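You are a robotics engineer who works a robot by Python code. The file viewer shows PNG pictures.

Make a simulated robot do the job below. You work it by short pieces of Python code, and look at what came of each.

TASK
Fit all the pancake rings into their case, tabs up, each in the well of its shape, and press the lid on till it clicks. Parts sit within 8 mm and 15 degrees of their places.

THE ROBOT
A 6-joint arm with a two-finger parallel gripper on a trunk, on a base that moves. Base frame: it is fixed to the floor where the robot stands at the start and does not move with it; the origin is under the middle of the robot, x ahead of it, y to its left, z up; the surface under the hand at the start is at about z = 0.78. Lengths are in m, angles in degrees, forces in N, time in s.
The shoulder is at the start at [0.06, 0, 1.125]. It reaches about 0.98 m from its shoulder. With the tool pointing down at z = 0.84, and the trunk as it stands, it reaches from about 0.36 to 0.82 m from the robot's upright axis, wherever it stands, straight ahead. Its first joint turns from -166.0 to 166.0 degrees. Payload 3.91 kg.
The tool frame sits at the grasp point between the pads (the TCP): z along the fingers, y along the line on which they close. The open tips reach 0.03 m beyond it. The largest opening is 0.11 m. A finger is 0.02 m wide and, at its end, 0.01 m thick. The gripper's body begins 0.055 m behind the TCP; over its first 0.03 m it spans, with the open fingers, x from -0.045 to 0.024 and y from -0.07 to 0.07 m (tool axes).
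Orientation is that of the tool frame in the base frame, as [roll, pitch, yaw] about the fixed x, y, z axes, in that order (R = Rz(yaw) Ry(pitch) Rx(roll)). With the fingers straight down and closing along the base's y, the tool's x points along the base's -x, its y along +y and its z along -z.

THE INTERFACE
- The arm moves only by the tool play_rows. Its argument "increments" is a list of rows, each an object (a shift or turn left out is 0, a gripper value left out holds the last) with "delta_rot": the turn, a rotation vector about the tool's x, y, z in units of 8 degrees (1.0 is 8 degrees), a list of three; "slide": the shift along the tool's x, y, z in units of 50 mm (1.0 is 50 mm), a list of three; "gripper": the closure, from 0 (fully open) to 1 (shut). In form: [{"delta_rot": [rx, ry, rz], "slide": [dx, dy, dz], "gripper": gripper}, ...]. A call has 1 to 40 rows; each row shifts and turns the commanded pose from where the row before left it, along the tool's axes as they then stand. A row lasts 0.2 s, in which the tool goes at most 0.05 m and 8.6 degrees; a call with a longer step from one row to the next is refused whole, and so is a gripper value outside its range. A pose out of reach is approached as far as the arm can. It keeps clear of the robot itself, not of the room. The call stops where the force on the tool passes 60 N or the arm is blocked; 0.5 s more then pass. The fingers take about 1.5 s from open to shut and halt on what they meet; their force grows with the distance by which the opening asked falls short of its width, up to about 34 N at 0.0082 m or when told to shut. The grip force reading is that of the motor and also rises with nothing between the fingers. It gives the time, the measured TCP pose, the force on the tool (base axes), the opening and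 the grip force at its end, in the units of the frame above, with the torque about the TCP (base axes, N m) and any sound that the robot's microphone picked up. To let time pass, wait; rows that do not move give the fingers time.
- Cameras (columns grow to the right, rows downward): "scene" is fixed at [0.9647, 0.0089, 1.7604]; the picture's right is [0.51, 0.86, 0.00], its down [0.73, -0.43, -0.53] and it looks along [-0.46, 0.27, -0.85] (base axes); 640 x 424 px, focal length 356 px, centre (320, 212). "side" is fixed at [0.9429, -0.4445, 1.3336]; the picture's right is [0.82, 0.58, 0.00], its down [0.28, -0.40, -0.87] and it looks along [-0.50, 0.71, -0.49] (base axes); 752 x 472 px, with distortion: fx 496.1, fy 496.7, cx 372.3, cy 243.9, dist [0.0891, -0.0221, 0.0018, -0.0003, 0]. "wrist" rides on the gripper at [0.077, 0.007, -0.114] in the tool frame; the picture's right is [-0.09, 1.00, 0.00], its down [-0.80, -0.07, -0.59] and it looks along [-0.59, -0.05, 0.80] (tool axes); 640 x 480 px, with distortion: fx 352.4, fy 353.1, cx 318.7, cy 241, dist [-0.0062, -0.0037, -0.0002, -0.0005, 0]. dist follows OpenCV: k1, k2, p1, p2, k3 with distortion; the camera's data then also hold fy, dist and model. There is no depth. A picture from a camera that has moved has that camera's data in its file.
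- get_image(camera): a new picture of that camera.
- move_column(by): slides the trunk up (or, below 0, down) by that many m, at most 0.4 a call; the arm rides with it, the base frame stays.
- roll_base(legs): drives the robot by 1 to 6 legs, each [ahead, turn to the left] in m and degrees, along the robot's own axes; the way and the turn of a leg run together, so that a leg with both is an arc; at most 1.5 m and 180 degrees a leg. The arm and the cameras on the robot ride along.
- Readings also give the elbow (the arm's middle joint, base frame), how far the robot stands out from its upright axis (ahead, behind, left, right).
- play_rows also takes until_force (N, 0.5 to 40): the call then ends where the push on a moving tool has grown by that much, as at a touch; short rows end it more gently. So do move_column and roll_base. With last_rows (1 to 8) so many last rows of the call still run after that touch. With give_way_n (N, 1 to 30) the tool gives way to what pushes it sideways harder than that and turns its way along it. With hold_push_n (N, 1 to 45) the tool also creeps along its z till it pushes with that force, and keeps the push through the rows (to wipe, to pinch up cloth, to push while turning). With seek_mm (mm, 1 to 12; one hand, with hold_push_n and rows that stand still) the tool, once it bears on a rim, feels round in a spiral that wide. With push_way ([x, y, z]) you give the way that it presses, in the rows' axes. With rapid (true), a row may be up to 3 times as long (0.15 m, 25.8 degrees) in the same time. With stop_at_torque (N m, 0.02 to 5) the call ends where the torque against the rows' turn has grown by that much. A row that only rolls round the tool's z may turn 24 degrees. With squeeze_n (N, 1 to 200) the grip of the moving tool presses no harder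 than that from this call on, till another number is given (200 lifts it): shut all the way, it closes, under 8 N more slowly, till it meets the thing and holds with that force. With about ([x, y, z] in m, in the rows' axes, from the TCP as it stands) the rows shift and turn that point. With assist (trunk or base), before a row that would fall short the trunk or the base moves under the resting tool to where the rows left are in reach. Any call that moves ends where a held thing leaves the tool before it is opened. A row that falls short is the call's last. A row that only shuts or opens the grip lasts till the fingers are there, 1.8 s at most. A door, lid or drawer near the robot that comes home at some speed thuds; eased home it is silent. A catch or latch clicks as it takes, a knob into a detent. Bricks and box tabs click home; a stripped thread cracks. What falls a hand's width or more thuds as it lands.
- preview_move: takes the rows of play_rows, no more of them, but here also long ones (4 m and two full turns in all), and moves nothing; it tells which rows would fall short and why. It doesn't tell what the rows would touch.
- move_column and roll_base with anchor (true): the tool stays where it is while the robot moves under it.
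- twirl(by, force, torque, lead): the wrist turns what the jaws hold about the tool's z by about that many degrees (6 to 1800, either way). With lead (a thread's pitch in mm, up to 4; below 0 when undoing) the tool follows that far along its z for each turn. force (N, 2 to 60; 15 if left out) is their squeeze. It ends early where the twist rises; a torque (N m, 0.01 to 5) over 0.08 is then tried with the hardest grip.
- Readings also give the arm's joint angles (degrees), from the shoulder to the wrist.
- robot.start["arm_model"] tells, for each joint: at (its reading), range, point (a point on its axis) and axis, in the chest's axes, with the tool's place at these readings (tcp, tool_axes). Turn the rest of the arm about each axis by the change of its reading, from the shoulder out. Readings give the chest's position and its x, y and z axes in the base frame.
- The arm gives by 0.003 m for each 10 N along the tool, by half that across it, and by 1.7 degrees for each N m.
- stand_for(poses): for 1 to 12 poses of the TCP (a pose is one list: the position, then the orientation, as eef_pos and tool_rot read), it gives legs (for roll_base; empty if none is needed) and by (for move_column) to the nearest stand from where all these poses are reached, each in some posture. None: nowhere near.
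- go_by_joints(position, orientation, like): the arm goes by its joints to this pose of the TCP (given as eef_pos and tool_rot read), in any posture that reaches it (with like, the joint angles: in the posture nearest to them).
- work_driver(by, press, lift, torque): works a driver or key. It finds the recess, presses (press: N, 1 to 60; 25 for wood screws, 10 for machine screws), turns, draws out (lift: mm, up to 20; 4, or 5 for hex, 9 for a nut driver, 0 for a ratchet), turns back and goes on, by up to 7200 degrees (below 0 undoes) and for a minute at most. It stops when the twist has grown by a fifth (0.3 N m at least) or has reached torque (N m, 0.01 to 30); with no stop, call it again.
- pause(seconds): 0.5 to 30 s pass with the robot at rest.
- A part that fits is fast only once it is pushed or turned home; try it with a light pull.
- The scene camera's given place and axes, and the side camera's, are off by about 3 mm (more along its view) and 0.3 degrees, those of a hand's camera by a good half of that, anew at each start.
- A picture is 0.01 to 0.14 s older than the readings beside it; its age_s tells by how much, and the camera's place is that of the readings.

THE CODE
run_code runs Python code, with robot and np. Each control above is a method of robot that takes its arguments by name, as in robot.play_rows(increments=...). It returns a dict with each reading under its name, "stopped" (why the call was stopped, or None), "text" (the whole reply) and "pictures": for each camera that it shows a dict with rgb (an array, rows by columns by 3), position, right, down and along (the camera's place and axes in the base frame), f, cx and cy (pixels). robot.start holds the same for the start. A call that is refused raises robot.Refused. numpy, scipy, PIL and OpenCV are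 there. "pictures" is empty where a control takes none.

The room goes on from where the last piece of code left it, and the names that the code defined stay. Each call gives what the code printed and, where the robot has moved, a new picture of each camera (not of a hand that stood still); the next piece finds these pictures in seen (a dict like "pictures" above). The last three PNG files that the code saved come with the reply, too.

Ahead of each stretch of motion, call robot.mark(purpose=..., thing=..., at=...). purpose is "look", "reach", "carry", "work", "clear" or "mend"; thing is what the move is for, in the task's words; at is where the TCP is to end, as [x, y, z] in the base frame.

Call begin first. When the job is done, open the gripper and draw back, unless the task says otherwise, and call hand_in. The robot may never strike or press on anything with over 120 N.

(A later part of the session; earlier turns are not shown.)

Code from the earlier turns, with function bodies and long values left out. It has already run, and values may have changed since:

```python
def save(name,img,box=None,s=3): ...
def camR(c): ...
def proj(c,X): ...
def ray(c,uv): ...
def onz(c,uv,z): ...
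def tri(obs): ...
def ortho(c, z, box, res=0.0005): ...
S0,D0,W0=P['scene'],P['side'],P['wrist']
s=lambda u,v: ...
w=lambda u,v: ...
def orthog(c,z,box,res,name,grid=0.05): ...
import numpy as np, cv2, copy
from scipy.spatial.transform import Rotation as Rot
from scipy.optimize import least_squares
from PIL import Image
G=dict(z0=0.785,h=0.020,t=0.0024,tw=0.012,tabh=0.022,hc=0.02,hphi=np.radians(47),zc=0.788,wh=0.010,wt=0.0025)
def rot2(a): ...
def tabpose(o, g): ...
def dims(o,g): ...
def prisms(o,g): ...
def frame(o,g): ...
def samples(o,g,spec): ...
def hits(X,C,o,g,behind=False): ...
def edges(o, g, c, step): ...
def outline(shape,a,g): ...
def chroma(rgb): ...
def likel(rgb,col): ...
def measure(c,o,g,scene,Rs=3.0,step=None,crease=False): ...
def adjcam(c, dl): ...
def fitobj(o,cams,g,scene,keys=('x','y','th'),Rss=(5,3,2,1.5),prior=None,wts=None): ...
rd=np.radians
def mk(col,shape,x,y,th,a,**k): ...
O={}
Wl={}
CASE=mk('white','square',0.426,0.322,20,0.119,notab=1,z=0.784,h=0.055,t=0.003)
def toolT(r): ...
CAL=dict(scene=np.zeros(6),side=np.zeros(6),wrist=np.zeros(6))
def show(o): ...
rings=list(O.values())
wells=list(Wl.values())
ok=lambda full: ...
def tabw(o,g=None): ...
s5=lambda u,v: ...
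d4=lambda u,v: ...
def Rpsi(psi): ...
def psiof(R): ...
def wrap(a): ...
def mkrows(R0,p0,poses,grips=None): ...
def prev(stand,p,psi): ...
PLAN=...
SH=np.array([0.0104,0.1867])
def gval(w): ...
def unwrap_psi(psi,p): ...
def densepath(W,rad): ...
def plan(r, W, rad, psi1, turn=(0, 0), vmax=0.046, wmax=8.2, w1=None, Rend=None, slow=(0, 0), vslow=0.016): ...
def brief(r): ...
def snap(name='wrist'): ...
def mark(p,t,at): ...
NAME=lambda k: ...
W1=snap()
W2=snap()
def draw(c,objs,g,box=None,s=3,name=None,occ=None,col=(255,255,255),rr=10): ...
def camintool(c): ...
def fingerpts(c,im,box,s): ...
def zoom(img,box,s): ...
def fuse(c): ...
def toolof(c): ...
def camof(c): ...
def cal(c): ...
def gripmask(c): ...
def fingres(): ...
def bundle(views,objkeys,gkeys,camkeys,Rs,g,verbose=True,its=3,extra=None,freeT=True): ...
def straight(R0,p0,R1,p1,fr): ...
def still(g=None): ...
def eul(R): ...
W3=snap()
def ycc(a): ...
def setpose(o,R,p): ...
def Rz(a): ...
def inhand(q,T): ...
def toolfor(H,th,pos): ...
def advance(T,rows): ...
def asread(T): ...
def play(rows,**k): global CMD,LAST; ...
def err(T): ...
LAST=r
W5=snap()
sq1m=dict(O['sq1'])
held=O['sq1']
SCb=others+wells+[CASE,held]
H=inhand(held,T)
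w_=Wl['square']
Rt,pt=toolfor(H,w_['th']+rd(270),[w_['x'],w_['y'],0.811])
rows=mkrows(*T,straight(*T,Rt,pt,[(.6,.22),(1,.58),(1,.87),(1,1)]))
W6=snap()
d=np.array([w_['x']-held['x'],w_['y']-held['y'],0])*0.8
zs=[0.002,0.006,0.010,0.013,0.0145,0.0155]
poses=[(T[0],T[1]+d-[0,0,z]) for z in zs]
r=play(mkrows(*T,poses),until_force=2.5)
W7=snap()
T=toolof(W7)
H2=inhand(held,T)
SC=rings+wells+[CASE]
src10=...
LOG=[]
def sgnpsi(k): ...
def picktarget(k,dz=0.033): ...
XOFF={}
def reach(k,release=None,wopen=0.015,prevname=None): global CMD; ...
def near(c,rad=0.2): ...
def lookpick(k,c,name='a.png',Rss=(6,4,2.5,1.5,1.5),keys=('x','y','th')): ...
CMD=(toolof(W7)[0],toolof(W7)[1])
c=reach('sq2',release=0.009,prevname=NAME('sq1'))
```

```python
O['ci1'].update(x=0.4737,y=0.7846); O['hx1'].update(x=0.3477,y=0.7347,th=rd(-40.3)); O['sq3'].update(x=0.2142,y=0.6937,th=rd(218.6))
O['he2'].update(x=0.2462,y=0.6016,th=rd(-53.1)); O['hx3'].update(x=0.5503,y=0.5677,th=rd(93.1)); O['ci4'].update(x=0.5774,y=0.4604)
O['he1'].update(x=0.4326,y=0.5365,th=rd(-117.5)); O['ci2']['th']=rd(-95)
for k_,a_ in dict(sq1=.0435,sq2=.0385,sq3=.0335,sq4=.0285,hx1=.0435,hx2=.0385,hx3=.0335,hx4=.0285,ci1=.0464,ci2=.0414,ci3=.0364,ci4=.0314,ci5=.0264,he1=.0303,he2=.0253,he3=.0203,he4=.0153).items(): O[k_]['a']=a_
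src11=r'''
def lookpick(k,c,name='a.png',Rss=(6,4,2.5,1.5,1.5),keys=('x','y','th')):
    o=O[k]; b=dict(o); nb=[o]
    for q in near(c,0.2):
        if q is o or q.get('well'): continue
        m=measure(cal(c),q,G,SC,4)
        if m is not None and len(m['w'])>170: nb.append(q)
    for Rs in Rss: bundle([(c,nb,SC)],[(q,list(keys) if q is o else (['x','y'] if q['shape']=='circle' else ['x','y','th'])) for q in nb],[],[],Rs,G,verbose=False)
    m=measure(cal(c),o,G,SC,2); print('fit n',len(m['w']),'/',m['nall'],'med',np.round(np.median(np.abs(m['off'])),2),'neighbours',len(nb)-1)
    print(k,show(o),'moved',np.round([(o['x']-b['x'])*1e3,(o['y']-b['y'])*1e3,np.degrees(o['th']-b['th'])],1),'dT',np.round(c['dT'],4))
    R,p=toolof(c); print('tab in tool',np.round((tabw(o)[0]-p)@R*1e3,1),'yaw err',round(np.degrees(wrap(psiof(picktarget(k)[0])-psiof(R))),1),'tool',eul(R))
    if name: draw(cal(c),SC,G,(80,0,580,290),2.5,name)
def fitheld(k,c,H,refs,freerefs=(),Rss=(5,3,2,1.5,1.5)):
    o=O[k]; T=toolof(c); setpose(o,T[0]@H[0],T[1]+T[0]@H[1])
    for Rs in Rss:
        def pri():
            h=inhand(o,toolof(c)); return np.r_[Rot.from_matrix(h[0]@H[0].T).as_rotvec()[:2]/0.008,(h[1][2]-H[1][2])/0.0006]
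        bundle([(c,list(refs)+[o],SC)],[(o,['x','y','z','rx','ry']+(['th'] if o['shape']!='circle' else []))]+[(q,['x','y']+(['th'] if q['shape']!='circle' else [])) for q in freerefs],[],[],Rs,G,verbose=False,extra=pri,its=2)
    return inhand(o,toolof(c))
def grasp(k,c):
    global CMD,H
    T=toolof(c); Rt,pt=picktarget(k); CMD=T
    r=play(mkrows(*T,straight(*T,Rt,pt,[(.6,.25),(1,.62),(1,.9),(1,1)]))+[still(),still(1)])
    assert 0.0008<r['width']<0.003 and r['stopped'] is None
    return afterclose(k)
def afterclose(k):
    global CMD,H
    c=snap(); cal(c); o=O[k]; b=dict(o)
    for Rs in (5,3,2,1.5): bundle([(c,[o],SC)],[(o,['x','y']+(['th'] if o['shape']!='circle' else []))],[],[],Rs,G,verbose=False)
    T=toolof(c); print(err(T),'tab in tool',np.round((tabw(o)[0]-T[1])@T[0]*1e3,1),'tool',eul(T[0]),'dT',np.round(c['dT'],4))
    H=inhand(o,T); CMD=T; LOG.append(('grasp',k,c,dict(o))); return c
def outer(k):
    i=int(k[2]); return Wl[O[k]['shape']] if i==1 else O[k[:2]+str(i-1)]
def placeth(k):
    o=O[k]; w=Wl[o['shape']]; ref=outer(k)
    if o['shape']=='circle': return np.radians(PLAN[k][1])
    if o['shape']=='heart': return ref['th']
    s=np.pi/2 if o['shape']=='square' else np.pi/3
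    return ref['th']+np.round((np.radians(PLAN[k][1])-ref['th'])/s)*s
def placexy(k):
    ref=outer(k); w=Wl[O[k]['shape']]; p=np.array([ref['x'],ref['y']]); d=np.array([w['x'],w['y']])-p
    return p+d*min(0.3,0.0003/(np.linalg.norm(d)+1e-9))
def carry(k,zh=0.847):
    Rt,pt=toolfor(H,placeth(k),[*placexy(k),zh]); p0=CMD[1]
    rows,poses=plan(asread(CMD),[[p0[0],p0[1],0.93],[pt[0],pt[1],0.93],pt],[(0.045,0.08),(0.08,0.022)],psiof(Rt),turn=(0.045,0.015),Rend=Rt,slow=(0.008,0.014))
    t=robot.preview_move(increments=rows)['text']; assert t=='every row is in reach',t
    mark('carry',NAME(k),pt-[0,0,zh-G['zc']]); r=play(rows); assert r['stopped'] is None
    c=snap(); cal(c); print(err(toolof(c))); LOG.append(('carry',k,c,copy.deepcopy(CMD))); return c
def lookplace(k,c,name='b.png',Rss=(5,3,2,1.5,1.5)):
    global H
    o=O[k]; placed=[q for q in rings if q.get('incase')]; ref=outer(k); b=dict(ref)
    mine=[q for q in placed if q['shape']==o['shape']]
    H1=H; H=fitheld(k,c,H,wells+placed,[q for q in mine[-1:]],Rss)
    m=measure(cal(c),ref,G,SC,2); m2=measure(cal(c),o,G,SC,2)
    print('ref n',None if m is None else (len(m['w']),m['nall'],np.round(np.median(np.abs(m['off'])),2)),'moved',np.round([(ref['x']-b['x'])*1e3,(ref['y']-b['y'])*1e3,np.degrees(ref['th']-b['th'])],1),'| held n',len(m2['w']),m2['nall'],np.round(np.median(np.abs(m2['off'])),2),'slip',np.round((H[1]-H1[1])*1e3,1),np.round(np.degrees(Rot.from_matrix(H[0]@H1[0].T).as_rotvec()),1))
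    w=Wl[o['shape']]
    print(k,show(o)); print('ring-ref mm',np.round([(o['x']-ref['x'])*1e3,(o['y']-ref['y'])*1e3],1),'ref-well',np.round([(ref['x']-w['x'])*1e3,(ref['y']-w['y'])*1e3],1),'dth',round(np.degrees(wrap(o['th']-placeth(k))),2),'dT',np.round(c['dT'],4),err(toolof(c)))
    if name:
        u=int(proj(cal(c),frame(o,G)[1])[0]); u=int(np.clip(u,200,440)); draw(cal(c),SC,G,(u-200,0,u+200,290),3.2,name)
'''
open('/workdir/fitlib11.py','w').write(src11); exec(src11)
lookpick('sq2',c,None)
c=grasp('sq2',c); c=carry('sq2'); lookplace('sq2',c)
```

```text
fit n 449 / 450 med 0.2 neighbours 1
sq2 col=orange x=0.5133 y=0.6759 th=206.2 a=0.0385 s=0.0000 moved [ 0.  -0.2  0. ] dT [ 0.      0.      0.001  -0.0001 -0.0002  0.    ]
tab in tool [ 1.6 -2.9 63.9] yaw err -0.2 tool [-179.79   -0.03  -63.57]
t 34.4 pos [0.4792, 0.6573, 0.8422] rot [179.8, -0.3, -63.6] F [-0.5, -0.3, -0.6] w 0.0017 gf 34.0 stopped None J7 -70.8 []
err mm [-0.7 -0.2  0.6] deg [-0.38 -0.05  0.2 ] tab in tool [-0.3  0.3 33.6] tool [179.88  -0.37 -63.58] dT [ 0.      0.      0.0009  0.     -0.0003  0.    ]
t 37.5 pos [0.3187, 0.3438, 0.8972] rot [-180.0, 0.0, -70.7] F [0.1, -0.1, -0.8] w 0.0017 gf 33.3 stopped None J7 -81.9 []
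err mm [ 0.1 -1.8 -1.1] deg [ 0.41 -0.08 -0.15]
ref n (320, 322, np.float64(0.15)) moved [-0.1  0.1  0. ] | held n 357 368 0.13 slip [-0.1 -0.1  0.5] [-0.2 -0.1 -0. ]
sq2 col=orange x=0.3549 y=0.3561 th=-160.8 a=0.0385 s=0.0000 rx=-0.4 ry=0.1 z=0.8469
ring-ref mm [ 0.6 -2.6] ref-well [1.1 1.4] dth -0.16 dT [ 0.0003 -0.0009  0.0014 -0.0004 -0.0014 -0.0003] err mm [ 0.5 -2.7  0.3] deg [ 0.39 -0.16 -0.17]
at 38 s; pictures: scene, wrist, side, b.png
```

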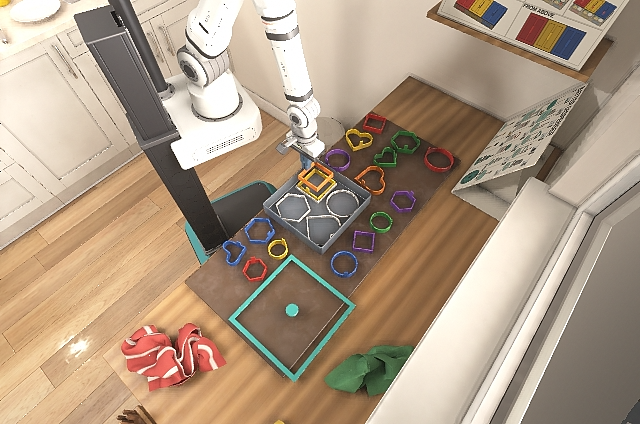

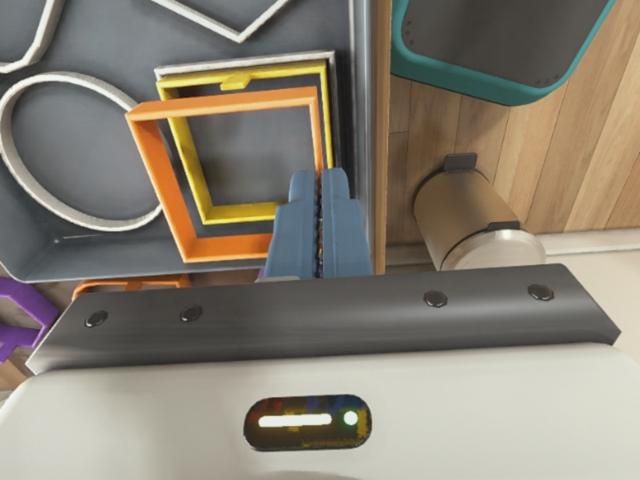

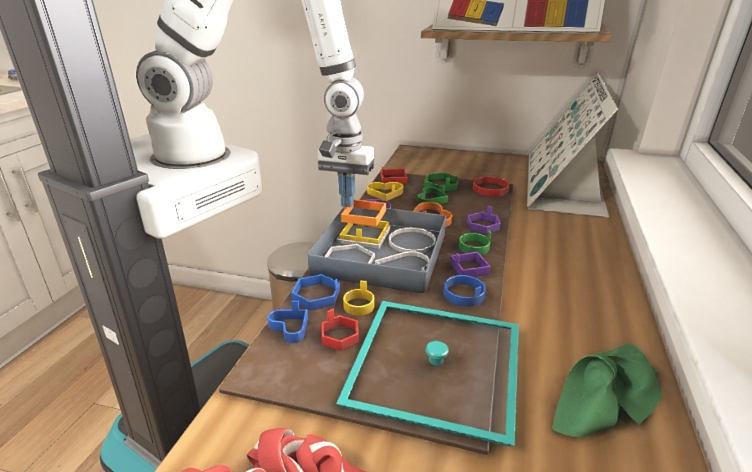

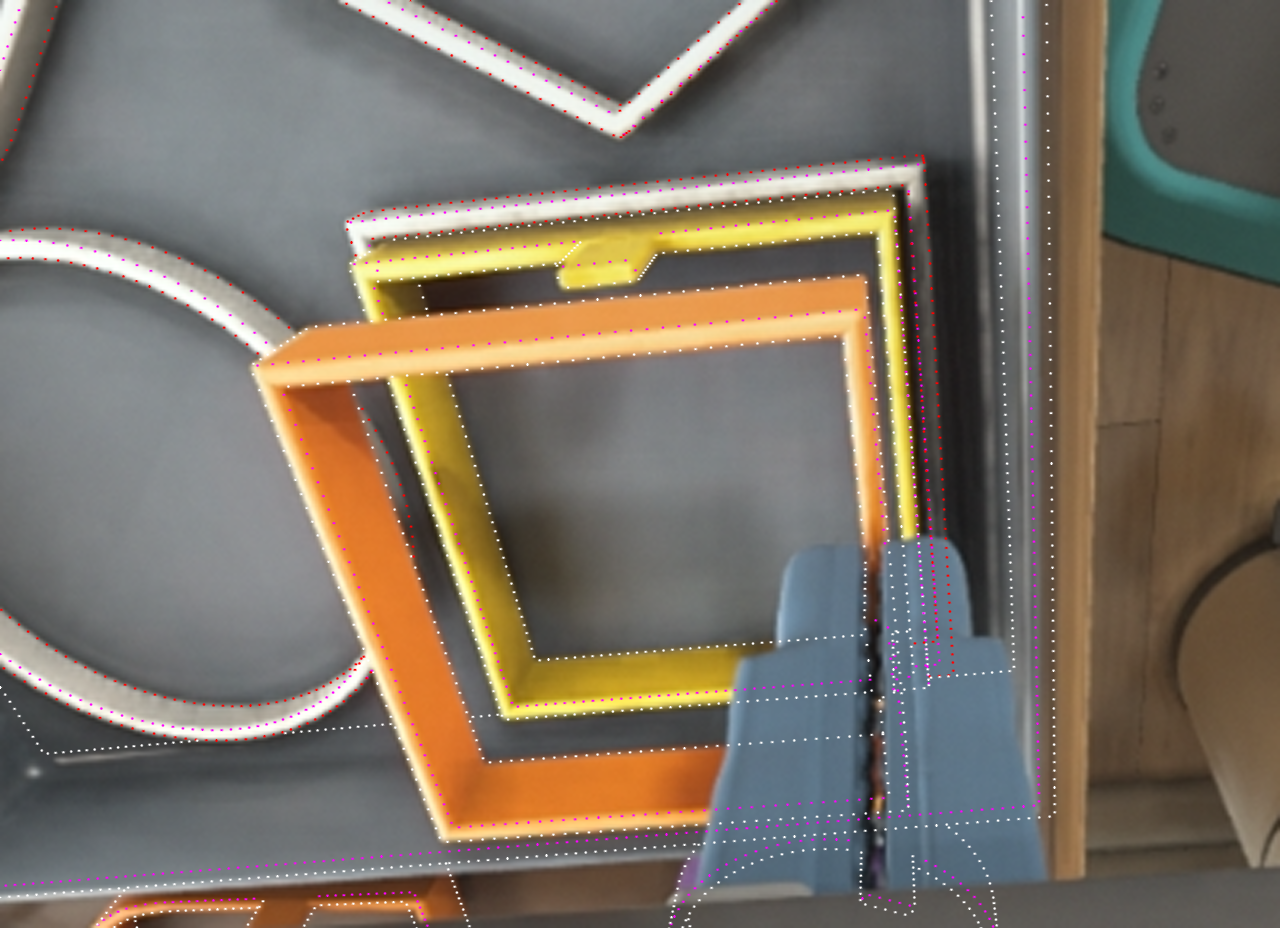

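```python
c8=c
ct=dict(W2); ct['T0']=(np.eye(3),np.zeros(3)); ct['dT']=np.zeros(6); ct=camof(ct)
for uv in [(258.5,207),(271,203.5),(378,197.5),(367,196.5),(274.5,178),(361.5,171),(250.5,238),(388,238)]:
    d_=ray(ct,uv); 
    print(uv,[np.round((ct['position']+d_*(x-ct['position'][0])/d_[0])*1e3,1) for x in(0.01,0.007)])
TH=rd(19.4); CC=np.array([0.4258,0.3215])
def orthoc(c,z,box,res,cen=None,th=None):
    cen=CC if cen is None else cen; th=TH if th is None else th
    us=np.arange(box[0],box[1],res); vs=np.arange(box[2],box[3],res); U,V=np.meshgrid(us,vs,indexing='ij')
    XY=np.stack([U,V],-1)@rot2(th).T+cen
    uv=proj(c,np.concatenate([XY,np.full(U.shape+(1,),z)],-1)).astype(np.float32)
    im=cv2.remap(c['rgb'],uv[...,0],uv[...,1],cv2.INTER_CUBIC)
    for u in np.arange(np.ceil(box[0]/0.01)*0.01,box[1],0.01):
        r_=int(round((u-box[0])/res)); cv2.putText(im,'%d'%round(u*1e3),(0,r_+4),0,0.35,(255,255,0),1)
        for v in np.arange(np.ceil(box[2]/0.01)*0.01,box[3],0.01): cv2.drawMarker(im,(int(round((v-box[2])/res)),r_),(255,255,0),cv2.MARKER_CROSS,3,1)
    for v in np.arange(np.ceil(box[2]/0.01)*0.01,box[3],0.01): cv2.putText(im,'%d'%round(v*1e3),(int(round((v-box[2])/res))-10,10),0,0.35,(255,255,0),1)
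    return im
bx=(-0.135,-0.085,-0.14,0.14)
Image.fromarray(np.vstack([orthoc(cal(c_),0.842,bx,0.0002) for c_ in (W5,W7,c8,D0)])).save('a.png')
Image.fromarray(orthoc(cal(W1),0.842,(-0.135,0.135,-0.14,0.14),0.00022)).save('b.png')
for k_,o in Wl.items(): print(k_,np.round((np.array([o['x'],o['y']])-CC)@rot2(TH),4))
```

```text
(258.5, 207) [array([ 10. , -22.5,   0.8]), array([  7. , -23.8,   5.9])]
(271, 203.5) [array([ 10. , -18. ,   2.7]), array([  7. , -19.1,   7.9])]
(378, 197.5) [array([10. , 22.5,  0.9]), array([ 7. , 23.2,  6.1])]
(367, 196.5) [array([10. , 18.6,  2.3]), array([ 7. , 19.1,  7.6])]
(274.5, 178) [array([ 10. , -18.8,  24.4]), array([  7. , -20. ,  30.7])]
(361.5, 171) [array([10. , 18.7, 24.4]), array([ 7. , 19.2, 30.6])]
(250.5, 238) [array([ 10. , -22.5, -19.2]), array([  7. , -23.7, -14.9])]
(388, 238) [array([ 10. ,  22.2, -24.7]), array([  7. ,  22.9, -20.6])]
square [-0.0566  0.0579]
hex [-0.0568 -0.0556]
circle [0.0549 0.0576]
heart [ 0.0734 -0.056 ]
at 38 s; pictures: a.png, b.png
```

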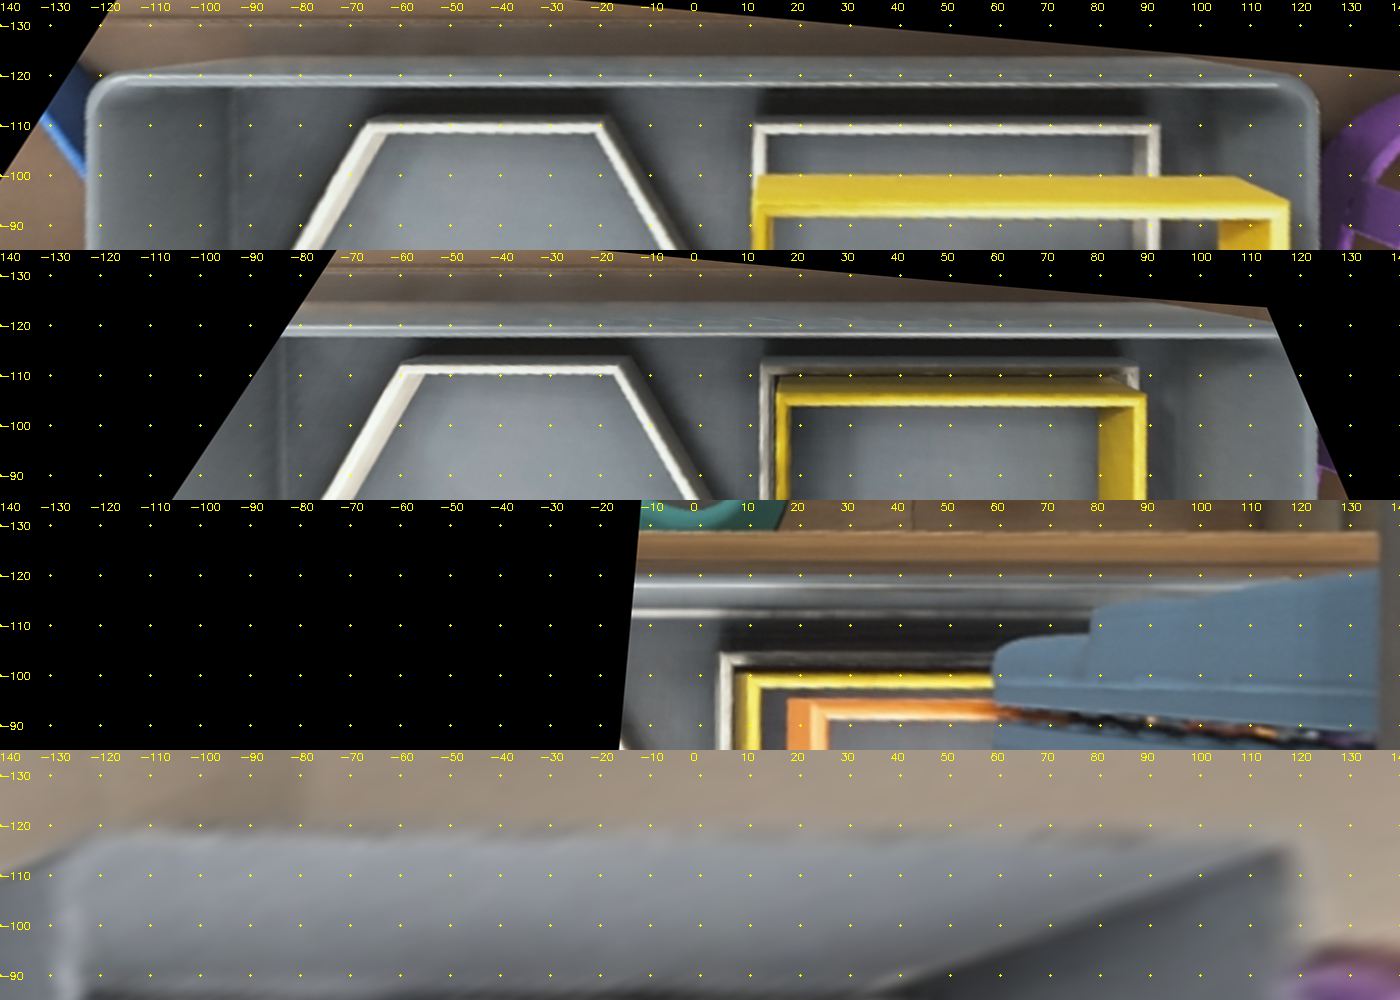

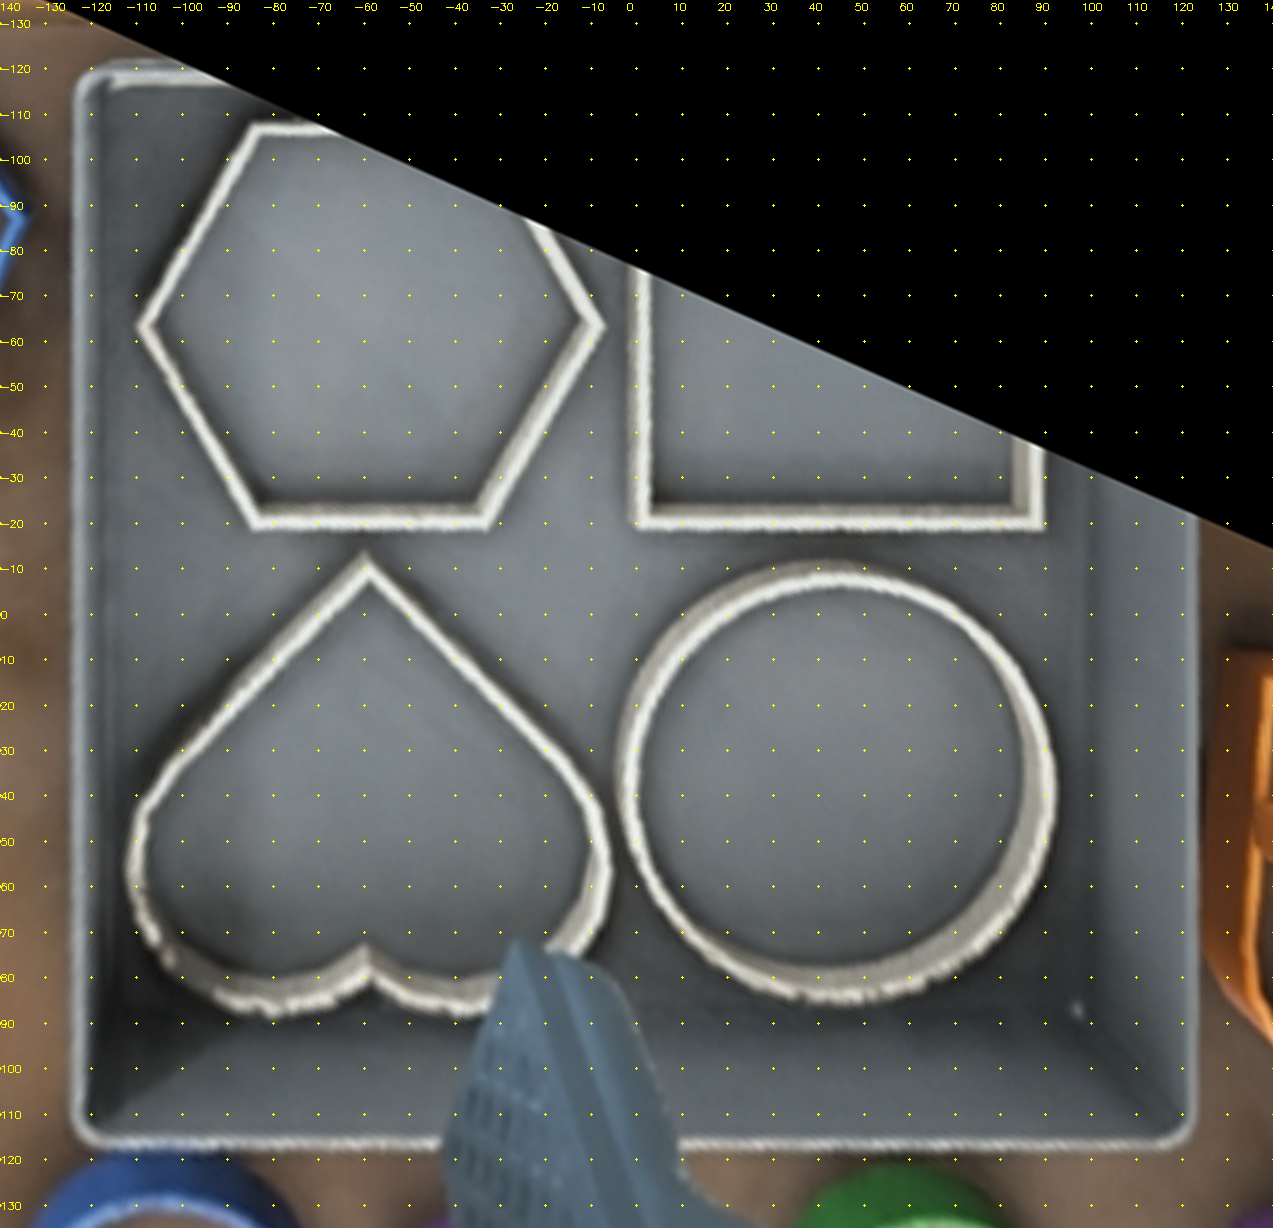

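```python
src12=r'''
def lower(k,c,zto,gain=1.0,touch=False,level=True):
    global CMD
    o=O[k]; T=toolof(c); CMD=T; R,p=frame(o,G)
    dth=0. if o['shape']=='circle' else wrap(placeth(k)-o['th'])
    rv=Rot.from_matrix(Rz(o['th'])@R.T).as_rotvec(); rv=rv*(0.7 if level else 0)
    dR=Rz(dth*gain)@Rot.from_rotvec(rv).as_matrix(); d=(placexy(k)-p[:2])*gain
    Rt=dR@T[0]; pt=np.array([*(p[:2]+d),zto])+dR@(T[1]-p)
    dz=p[2]-zto
    if touch: zs=[0.0015]+list(np.linspace(0.0015,dz-0.003,int(np.ceil((dz-0.0045)/0.005))+1)[1:])+[dz-0.001,dz+0.0005,dz+0.0015]
    else: zs=[0.003]+list(np.linspace(0.003,dz-0.002,int(np.ceil((dz-0.005)/0.005))+1)[1:])+[dz]
    fr=[(0.7 if (i==0 and not touch) else 1,z/dz) for i,z in enumerate(zs)]
    r=robot_rows(mkrows(*T,straight(*T,Rt,pt,fr)),until_force=2.5)
    c=snap(); cal(c); LOG.append(('lower',k,c,copy.deepcopy(CMD))); return r,c
def robot_rows(rows,**kw):
    global LAST,CMD
    r=robot.play_rows(increments=rows,**kw); LAST=r; CMD=advance(CMD,rows)
    print('t',r['t'],'pos',r['eef_pos'],'rot',r['tool_rot'],'F',r['ft_force'],'w',r['width'],'rows',len(rows),'stopped',(r['stopped'] or '')[:40]); return r
def seated(k,c):
    global CMD
    o=O[k]; assert abs(o['z']-G['zc'])<0.0018,o['z']
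    o.update(rx=0.,ry=0.,incase=1); o.pop('z'); CMD=toolof(c)
'''
open('/workdir/fitlib12.py','w').write(src12); exec(src12)
r,c=lower('sq2',c8,0.820); lookplace('sq2',c,'a.png')
o=O['sq2']
if r['stopped'] is None and np.linalg.norm(placexy('sq2')-[o['x'],o['y']])<0.002:
    r,c=lower('sq2',c,G['zc'],gain=0.7,touch=True,level=False); lookplace('sq2',c)
```

```text
t 39.5 pos [0.3169, 0.3481, 0.872] rot [179.6, -0.4, -70.7] F [0.0, -0.4, -0.1] w 0.0017 rows 7 stopped 
ref n (256, 265, np.float64(0.2)) moved [-0.2 -0.2  0.1] | held n 344 368 0.15 slip [-0.1 -0.2  0.2] [ 0.1 -0.   0. ]
sq2 col=orange x=0.3537 y=0.3604 th=-160.8 a=0.0385 s=0.0000 rx=-0.0 ry=-0.2 z=0.8197
ring-ref mm [-0.4  1.9] ref-well [0.9 1.2] dth -0.21 dT [ 0.0006 -0.0006  0.0009 -0.0002 -0.0014 -0.0004] err mm [-0.3  2.1  0.2] deg [-0.21  0.26 -0.13]
at 39 s; pictures: scene, wrist, side, a.png
```

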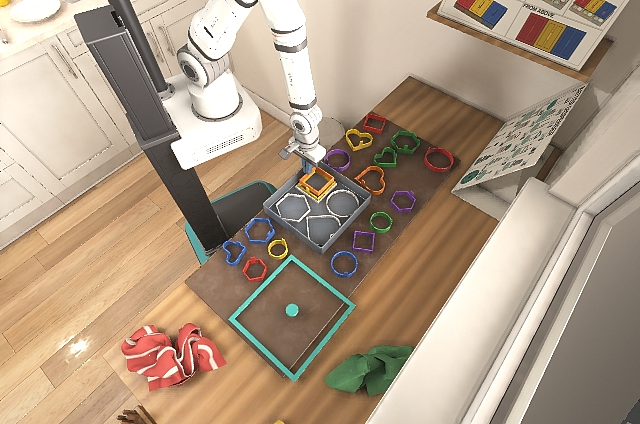

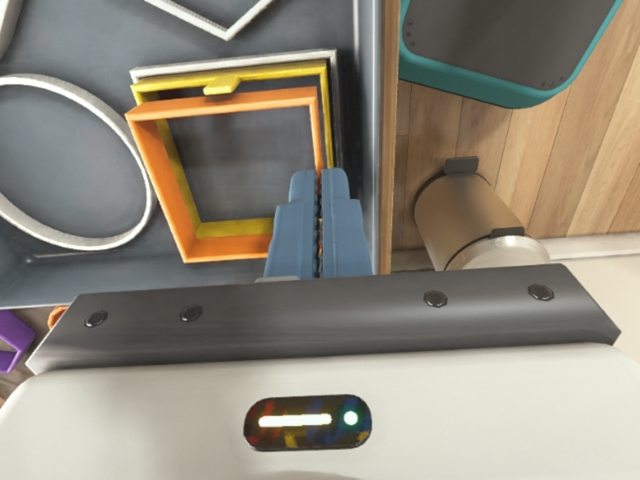

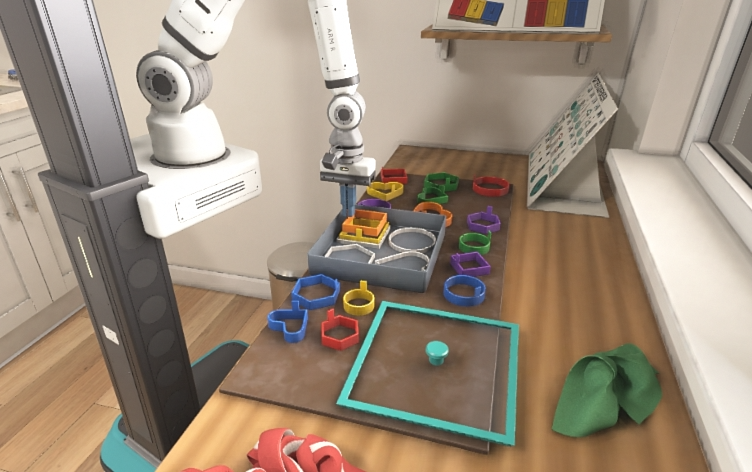

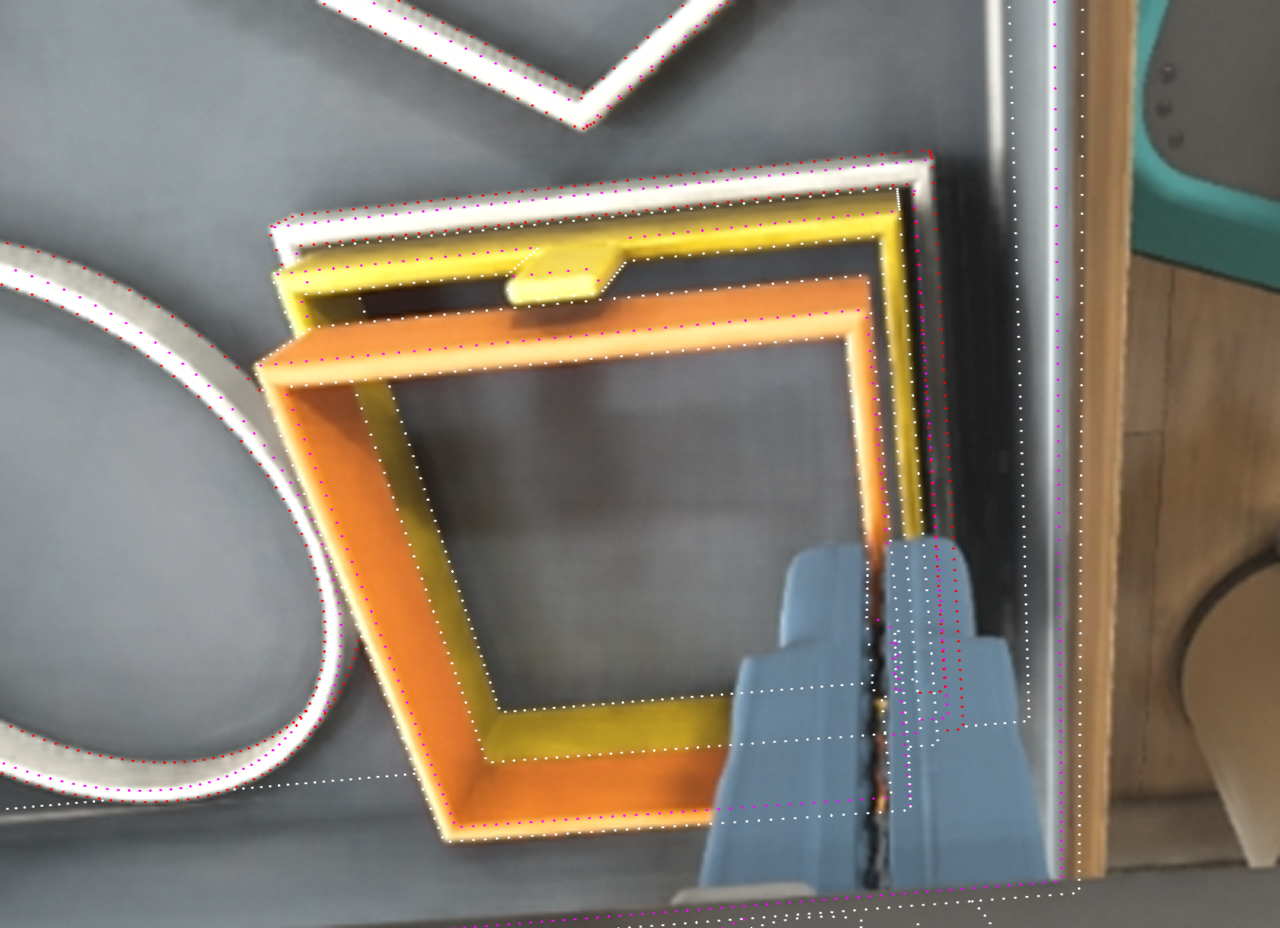

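```python
c9=c
def M4(T): M=np.eye(4); M[:3,:3]=T[0]; M[:3,3]=T[1]; return M
def TT(p,e): return Rot.from_euler('xyz',e,degrees=True).as_matrix(),np.array(p,float)
def minus(T,dp,dr): return Rot.from_rotvec(-np.radians(dr)).as_matrix()@T[0],T[1]-np.array(dp)*1e-3
L=[e for e in LOG]
A=[toolof(W1),toolof(W2),toolof(W3),toolof(W5),toolof(W6),toolof(W7)]+[toolof(e[2]) for e in L]
RD=[c_['T0'] for c_ in (W1,W2,W3,W5,W6,W7)]+[e[2]['T0'] for e in L]
F=[TT([0.4081,0.187,1.0933],[180,0.1,-179.9]),TT([0.44114,-0.06404,0.877],[-179.854,-0.474,103.993]),TT([0.43892,-0.06226,0.84282],[179.85,0.56,104.03]),A[3],A[4],A[5],A[6],A[7],A[8]]
Gs=[TT([0.44004,-0.06273,0.878],[180,0,104]),TT([0.44022,-0.0646,0.84289],[180,0,104.22]),minus(A[3],[.5,-2.3,2.4],[.11,.16,.05]),TT([0.36401,0.31561,0.86318],[-179.73,0.46,-160.6]),(A[4][0],A[4][1]+[.0003,-.00065,-0.0143]),L[0][3],minus(A[7],[-.7,-.2,.6],[-.38,-.05,.2]),L[2][3],L[3][3]]
am=robot.start['arm_model']
def fk(qd):
    M=np.eye(4); axes=[];ptsj=[]
    for i in range(7):
        ax=np.array(am['axis'][i]); pt=np.array(am['point'][i])
        axes.append(M[:3,:3]@ax); ptsj.append(M[:3,:3]@pt+M[:3,3])
        if np.linalg.norm(ax)<.5: continue
        Rj=Rot.from_rotvec(ax/np.linalg.norm(ax)*np.radians(qd[i]-am['at'][i])).as_matrix(); Mj=np.eye(4); Mj[:3,:3]=Rj; Mj[:3,3]=pt-Rj@pt; M=M@Mj
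    R=M[:3,:3]@np.array(am['tool_axes']).T; p=M[:3,:3]@np.array(am['tcp'])+M[:3,3]
    Rc=Rz(np.radians(90.78)); return Rc@R,Rc@p+[0.0111,0.1265,1.1238]
JI=[0,1,3,4,5,6]
def ik(T):
    p=T[1]; az=np.degrees(np.arctan2(p[1]-SH[1],p[0]-SH[0])); q0=np.array([90.8-az,45,0,110,0,25,180+az-np.degrees(unwrap_psi(psiof(T[0]),p))])
    def f(v):
        q=q0.copy(); q[JI]=v; R,pp=fk(q); return np.r_[(pp-p)*1e3,Rot.from_matrix(R@T[0].T).as_rotvec()*200]
    return least_squares(f,q0[JI]).x
def chain(v):
    C=[M4((Rot.from_rotvec(v[3:]*1e-3).as_matrix()@F[0][0],F[0][1]+v[:3]*1e-3))]
    for f_,g_ in zip(F,Gs): C.append(C[-1]@np.linalg.inv(M4(f_))@M4(g_))
    return C
def ee(a,C): return np.r_[(a[1]-C[:3,3])*1e3,np.degrees(Rot.from_matrix(a[0]@C[:3,:3].T).as_rotvec())]
v=least_squares(lambda v:np.concatenate([ee(a,C)*[1,1,1,4,4,4] for a,C in zip(RD,chain(v))]),np.zeros(6)).x
names=['roll','hover1','grasp1','carry1','low','touch','hover2','grasp2','carry2','low']
qp=None
for nm,a,rr,C in zip(names,A,RD,chain(v)):
    qc=ik((C[:3,:3],C[:3,3])); qa=ik(rr)
    print('%7s'%nm,np.round(ee(rr,C),2),'q',np.round(qc,1),'dq',np.round(qa-qc,2),'step',None if qp is None else np.round(qc-qp,2)); qp=qc
print(LAST['joint angles'],np.round(ik(RD[-1]),2))
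```

```text
roll [-0.88  0.64  0.06 -0.12 -0.09  0.04] q [ 90.7   8.4 122.9   0.2  48.7  -0.1] dq [-0.15 -0.15  0.19 -0.16 -0.12  0.22] step None
 hover1 [ 0.83 -2.06 -0.3   0.29  0.13  0.06] q [120.8  42.1 111.    0.1  27.   45.9] dq [ 0.23  0.25 -0.53  0.4   0.54 -0.65] step [ 30.1   33.7  -11.88  -0.06 -21.67  46.01]
 grasp1 [-0.6   0.4  -0.32 -0.21 -0.14 -0.15] q [120.8  46.2 110.6  -0.5  22.9  46.2] dq [-0.05 -0.06  0.28 -0.31 -0.44  0.49] step [ 0.02  4.09 -0.41 -0.6  -4.12  0.3 ]
 carry1 [ 1.05 -1.77  0.51 -0.09  0.01 -0.11] q [ 71.1  30.2 133.1   2.2  16.8  -1.9] dq [ 0.26 -0.05 -0.08 -0.3   0.16  0.14] step [-49.71 -16.05  22.49   2.68  -6.09 -48.1 ]
    low [-0.33 -0.31  0.6   0.07  0.12 -0.21] q [ 70.3  36.3 132.7  -1.1  10.4   2. ] dq [ 0.09 -0.1   0.04  0.61  0.15 -0.48] step [-0.77  6.17 -0.34 -3.25 -6.4   3.86]
  touch [ 0.15  0.54  0.04  0.16  0.15 -0.18] q [ 70.5  38.6 132.3  -1.3   8.5   2.1] dq [ 0.04  0.02 -0.11  1.33  0.17 -1.17] step [ 0.11  2.3  -0.42 -0.22 -1.88  0.12]
 hover2 [ 0.    1.31 -1.13  0.18 -0.07 -0.01] q [ 45.3  58.8  73.2  -0.2  48.  -70.8] dq [-0.05  0.15 -0.11  0.11 -0.22 -0.01] step [-25.11  20.18 -59.16   1.05  39.48 -72.95]
 grasp2 [-0.65  1.2  -0.38 -0.2  -0.11  0.19] q [ 45.6  62.2  71.5  -0.1  46.5 -71. ] dq [-0.18  0.12 -0.2  -0.31  0.14  0.2 ] step [ 0.25  3.41 -1.67  0.12 -1.55 -0.12]
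 carry2 [ 0.41 -0.91  0.13  0.21 -0.21  0.04] q [ 63.5  29.  138.   -0.5  13.1 -81.4] dq [ 0.22 -0.08  0.18  0.4  -0.38 -0.65] step [ 17.88 -33.19  66.55  -0.39 -33.34 -10.48]
    low [ 0.02  0.96  0.78 -0.01  0.05 -0.08] q [ 62.9  33.6 137.5  -2.2   9.2 -79.3] dq [-0.13 -0.1  -0.09  0.15  0.25  0.06] step [-0.57  4.61 -0.55 -1.74 -3.95  2.14]
[62.9, 33.7, 0.0, 137.5, -2.2, 9.1, -79.3] [ 62.77  33.53 137.39  -2.08   9.43 -79.25]
at 39 s; pictures: none, as the robot has not moved
```

```python
sq2m=dict(L[1][3]); sq2m.pop('z',None)
mat=[o for k_,o in O.items() if k_ not in('sq1','sq2')]
def heldcopy(k,c,H):
    q=dict(O[k]); q.pop('incase',None); T=toolof(c); setpose(q,T[0]@H[0],T[1]+T[0]@H[1]); return q
base=mat+wells
views=[(c_,base+[sq1m,sq2m],base+[sq1m,sq2m,CASE]) for c_ in (S0,D0,W0,W1,W2)]
views+=[(c_,base,base+[CASE,heldcopy('sq1',c_,H2)]) for c_ in (W5,W6,W7)]
views+=[(c_,base+[sq2m],base+[sq2m,CASE]) for c_ in (L[0][2],)]
views+=[(c_,base+[O['sq1']],base+[O['sq1'],CASE,heldcopy('sq2',c_,H)]) for c_ in (c8,c9)]
okk=[(o,['x','y','th']+(['s'] if o['shape']=='heart' else [])) for o in mat+[sq1m,sq2m,O['sq1']]]+[(o,['x','y','a']+(['th'] if o['shape']!='circle' else [])) for o in wells]
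sq1m['s']=0.
for Rs in(3,2,1.5,1.5): bundle(views,okk,['z0','zc','h','wh','tabh','hc','he','hphi','t','wt','pad'],['scene','side','wrist'],Rs,G,its=2)
print(np.round(fingres(),1))
print(show(G)); print({k:np.round(v,4) for k,v in CAL.items()})
for c_,_,_ in views[2:]: print(np.round(c_['dT'],4))
for k_,o in {**O,**Wl}.items(): print(k_,show(o))
lookplace('sq2',c9,None)
```

```text
3 {'scene': (1775, 0.15), 'side': (1688, 0.13), 'wrist': (9959, 0.18)}
2 {'scene': (1765, 0.15), 'side': (1673, 0.13), 'wrist': (9710, 0.16)}
1.5 {'scene': (1753, 0.14), 'side': (1655, 0.13), 'wrist': (9537, 0.15)}
1.5 {'scene': (1753, 0.14), 'side': (1651, 0.12), 'wrist': (9518, 0.14)}
[-0.1 -0.3  0.   0.3  0.1 -0.8 -0.3  1.3 -0.5 -0.5 -0.3 -0.1]
z0=0.7906 h=0.0188 t=0.0030 tw=0.0118 tabh=0.0188 hc=0.0223 hphi=45.4 zc=0.7960 wh=0.0094 wt=0.0030 he=216.3 pad=0.0006
{'scene': array([0.0001, 0.    , 0.0013, 0.0002, 0.0043, 0.0032]), 'side': array([-0.0019,  0.0005, -0.0009, -0.0017,  0.0028,  0.0021]), 'wrist': array([-0.001 ,  0.0007,  0.0006,  0.0024, -0.0032, -0.0009])}
[-0.0001  0.0005 -0.0008  0.0003  0.0005 -0.    ]
[ 0.0005 -0.0001  0.0003  0.0006 -0.0011 -0.    ]
[-0.0003 -0.0002 -0.0001 -0.0001  0.0002 -0.0002]
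[-0.0007  0.0008 -0.0006  0.0003  0.0002  0.0003]
[ 0.     -0.0003 -0.0004  0.0001  0.0001  0.0002]
[ 0.0008 -0.0001  0.0004 -0.0003 -0.0004  0.0001]
[-0.0003  0.      0.0004 -0.0002  0.0002  0.0001]
[-0.0001 -0.0005  0.0006 -0.0002 -0.0008  0.0002]
[ 0.0003 -0.0001  0.0002 -0.0002 -0.0006 -0.0006]
sq1 col=yellow x=0.3538 y=0.3591 th=-70.7 a=0.0435 s=0.0000 rx=0.0 ry=0.0 incase=1
sq2 col=orange x=0.3537 y=0.3604 th=-160.8 a=0.0385 s=0.0000 rx=-0.0 ry=-0.2 z=0.8197
sq3 col=red x=0.2152 y=0.6937 th=218.8 a=0.0335 s=0.0000
sq4 col=purple x=0.6074 y=0.3750 th=230.1 a=0.0285 s=0.0000
hx1 col=green x=0.3490 y=0.7353 th=-40.3 a=0.0435 s=0.0000
hx2 col=blue x=0.4132 y=0.1219 th=26.4 a=0.0385 s=0.0000
hx3 col=purple x=0.5508 y=0.5667 th=92.8 a=0.0335 s=0.0000
hx4 col=red x=0.5236 y=0.0545 th=160.0 a=0.0285 s=0.0000
ci1 col=red x=0.4752 y=0.7844 th=198.3 a=0.0464
ci2 col=purple x=0.2962 y=0.4777 th=-93.6 a=0.0414
ci3 col=blue x=0.6387 y=0.2852 th=-26.8 a=0.0364
ci4 col=green x=0.5778 y=0.4597 th=40.8 a=0.0314
ci5 col=yellow x=0.4984 y=0.1410 th=106.8 a=0.0264
he1 col=orange x=0.4326 y=0.5371 th=-117.9 a=0.0303 side=1 s=0.0322
he2 col=yellow x=0.2474 y=0.6020 th=-52.2 a=0.0253 side=1 s=0.0320
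he3 col=green x=0.3674 y=0.6271 th=13.2 a=0.0203 side=1 s=0.0297
he4 col=blue x=0.4376 y=0.0157 th=80.1 a=0.0153 side=1 s=0.0292
square col=white x=0.3528 y=0.3579 th=19.3 a=0.0476
hex col=white x=0.3904 y=0.2506 th=19.3 a=0.0476
circle col=white x=0.4582 y=0.3947 th=0.0 a=0.0505
heart col=white x=0.5134 y=0.2937 th=199.5 a=0.0344
ref n (256, 265, np.float64(0.25)) moved [-0.1 -0.1  0. ] | held n 338 364 0.13 slip [-0.   0.   0.1] [0.  0.1 0. ]
sq2 col=orange x=0.3533 y=0.3608 th=-160.8 a=0.0385 s=0.0000 rx=0.0 ry=-0.2 z=0.8189
ring-ref mm [-0.4  1.8] ref-well [0.9 1.1] dth -0.2 dT [ 0.0002 -0.0002  0.0002 -0.0002 -0.0006 -0.0005] err mm [-0.6  2.6 -0.6] deg [-0.21  0.31 -0.13]
at 39 s; pictures: none, as the robot has not moved
```

```python
src13=r'''
def blend(c,kp,kr=None):
    # move the estimate of the commanded pose part of the way to the measured one, once per picture
    global CMD
    if c.get('blended'): return
    c['blended']=1; T=toolof(c); kr=kp if kr is None else kr
    CMD=(Rot.from_rotvec(kr*Rot.from_matrix(T[0]@CMD[0].T).as_rotvec()).as_matrix()@CMD[0],CMD[1]+kp*(T[1]-CMD[1]))
def lower(k,c,zto,touch=False,kp=0.3):
    global CMD
    o=O[k]; blend(c,kp,0.25)
    th=placeth(k) if o['shape']!='circle' else Rot.from_matrix(CMD[0]@H[0]).as_euler('xyz')[2]
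    Rt,pt=toolfor(H,th,[*placexy(k),zto])
    rv=Rot.from_matrix(Rt@CMD[0].T).as_rotvec(); rv[:2]*=0. if touch else 0.5
    Rt=Rot.from_rotvec(rv).as_matrix()@CMD[0]; pt=np.array([*placexy(k),zto])-Rt@H[1]
    dz=CMD[1][2]-pt[2]
    if touch: zs=[0.001]+list(np.linspace(0.001,dz-0.003,int(np.ceil((dz-0.004)/0.005))+1)[1:])+[dz-0.001,dz+0.0005,dz+0.002]
    else: zs=[0.003]+list(np.linspace(0.003,dz-0.002,int(np.ceil((dz-0.005)/0.005))+1)[1:])+[dz]
    print('shift',np.round((pt-CMD[1])*1e3,1))
    r=robot_rows(mkrows(*CMD,straight(*CMD,Rt,pt,[(1,z/dz) for z in zs])),until_force=2.5)
    c=snap(); cal(c)
    if r['stopped']: CMD=(CMD[0],np.array([*CMD[1][:2],toolof(c)[1][2]]))
    LOG.append(('lower',k,c,copy.deepcopy(CMD))); return r,c
def seated(k,c):
    o=O[k]; assert abs(o['z']-G['zc'])<0.0018,o['z']
    o.update(rx=0.,ry=0.,incase=1); o.pop('z'); blend(c,0.4,0.25)
def grasp(k,c):
    blend(c,0.25,0.2); Rt,pt=picktarget(k)
    r=play(mkrows(*CMD,straight(*CMD,Rt,pt,[(.7,.25),(1,.6),(1,.85),(1,.96),(1,1)]))+[still(1)])
    assert 0.0008<r['width']<0.003 and r['stopped'] is None
    return afterclose(k)
def afterclose(k):
    global H
    c=snap(); cal(c); o=O[k]; b=dict(o)
    for Rs in (5,3,2,1.5): bundle([(c,[o],SC)],[(o,['x','y']+(['th'] if o['shape']!='circle' else []))],[],[],Rs,G,verbose=False)
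    T=toolof(c)
    if o['shape']=='circle': o['th']=float(psiof(T[0])-SGN[k])
    print(err(T),'tab in tool',np.round((tabw(o)[0]-T[1])@T[0]*1e3,1),'tool',eul(T[0]),'dT',np.round(c['dT'],4))
    H=inhand(o,T); LOG.append(('grasp',k,c,copy.deepcopy(CMD),dict(o))); blend(c,0.4,0.25); return c
'''
open('/workdir/fitlib13.py','w').write(src13); exec(src13)
SGN={k_:sgnpsi(k_) for k_ in O if not O[k_].get('incase') and k_!='sq2'}; print({k_:round(np.degrees(v)) for k_,v in SGN.items()})
def sgnpsi(k): return SGN[k]
CMD=minus(toolof(c9),[.3,.4,.5],[0,0.05,0])
r,c=lower('sq2',c9,G['zc'],touch=True,kp=0.5); lookplace('sq2',c)
```

```text
{'sq3': 90, 'sq4': -90, 'hx1': -90, 'hx2': 90, 'hx3': 90, 'hx4': 90, 'ci1': -90, 'ci2': -90, 'ci3': -90, 'ci4': 90, 'ci5': 90, 'he1': -180, 'he2': 180, 'he3': 180, 'he4': 180}
shift [  0.4  -2.  -22.7]
t 41.7 pos [0.3179, 0.3458, 0.8483] rot [179.7, -0.4, -70.7] F [0.3, -0.2, 0.5] w 0.0017 rows 8 stopped stopped in row 8: the force on the tool 
ref n (246, 259, np.float64(0.23)) moved [ 0.1  0.1 -0.2] | held n 174 275 0.08 slip [-0.  -0.  -0.3] [ 0.2 -0.1 -0.2]
sq2 col=orange x=0.3542 y=0.3589 th=-160.7 a=0.0385 s=0.0000 rx=-0.1 ry=0.1 z=0.7962
ring-ref mm [ 0.4 -0.3] ref-well [1.  1.2] dth 0.13 dT [-0.0005  0.0003  0.0006  0.0005 -0.0004  0.0002] err mm [0.6 0.1 0.6] deg [ 0.1  -0.02 -0.22]
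at 42 s; pictures: scene, wrist, side, b.png
```

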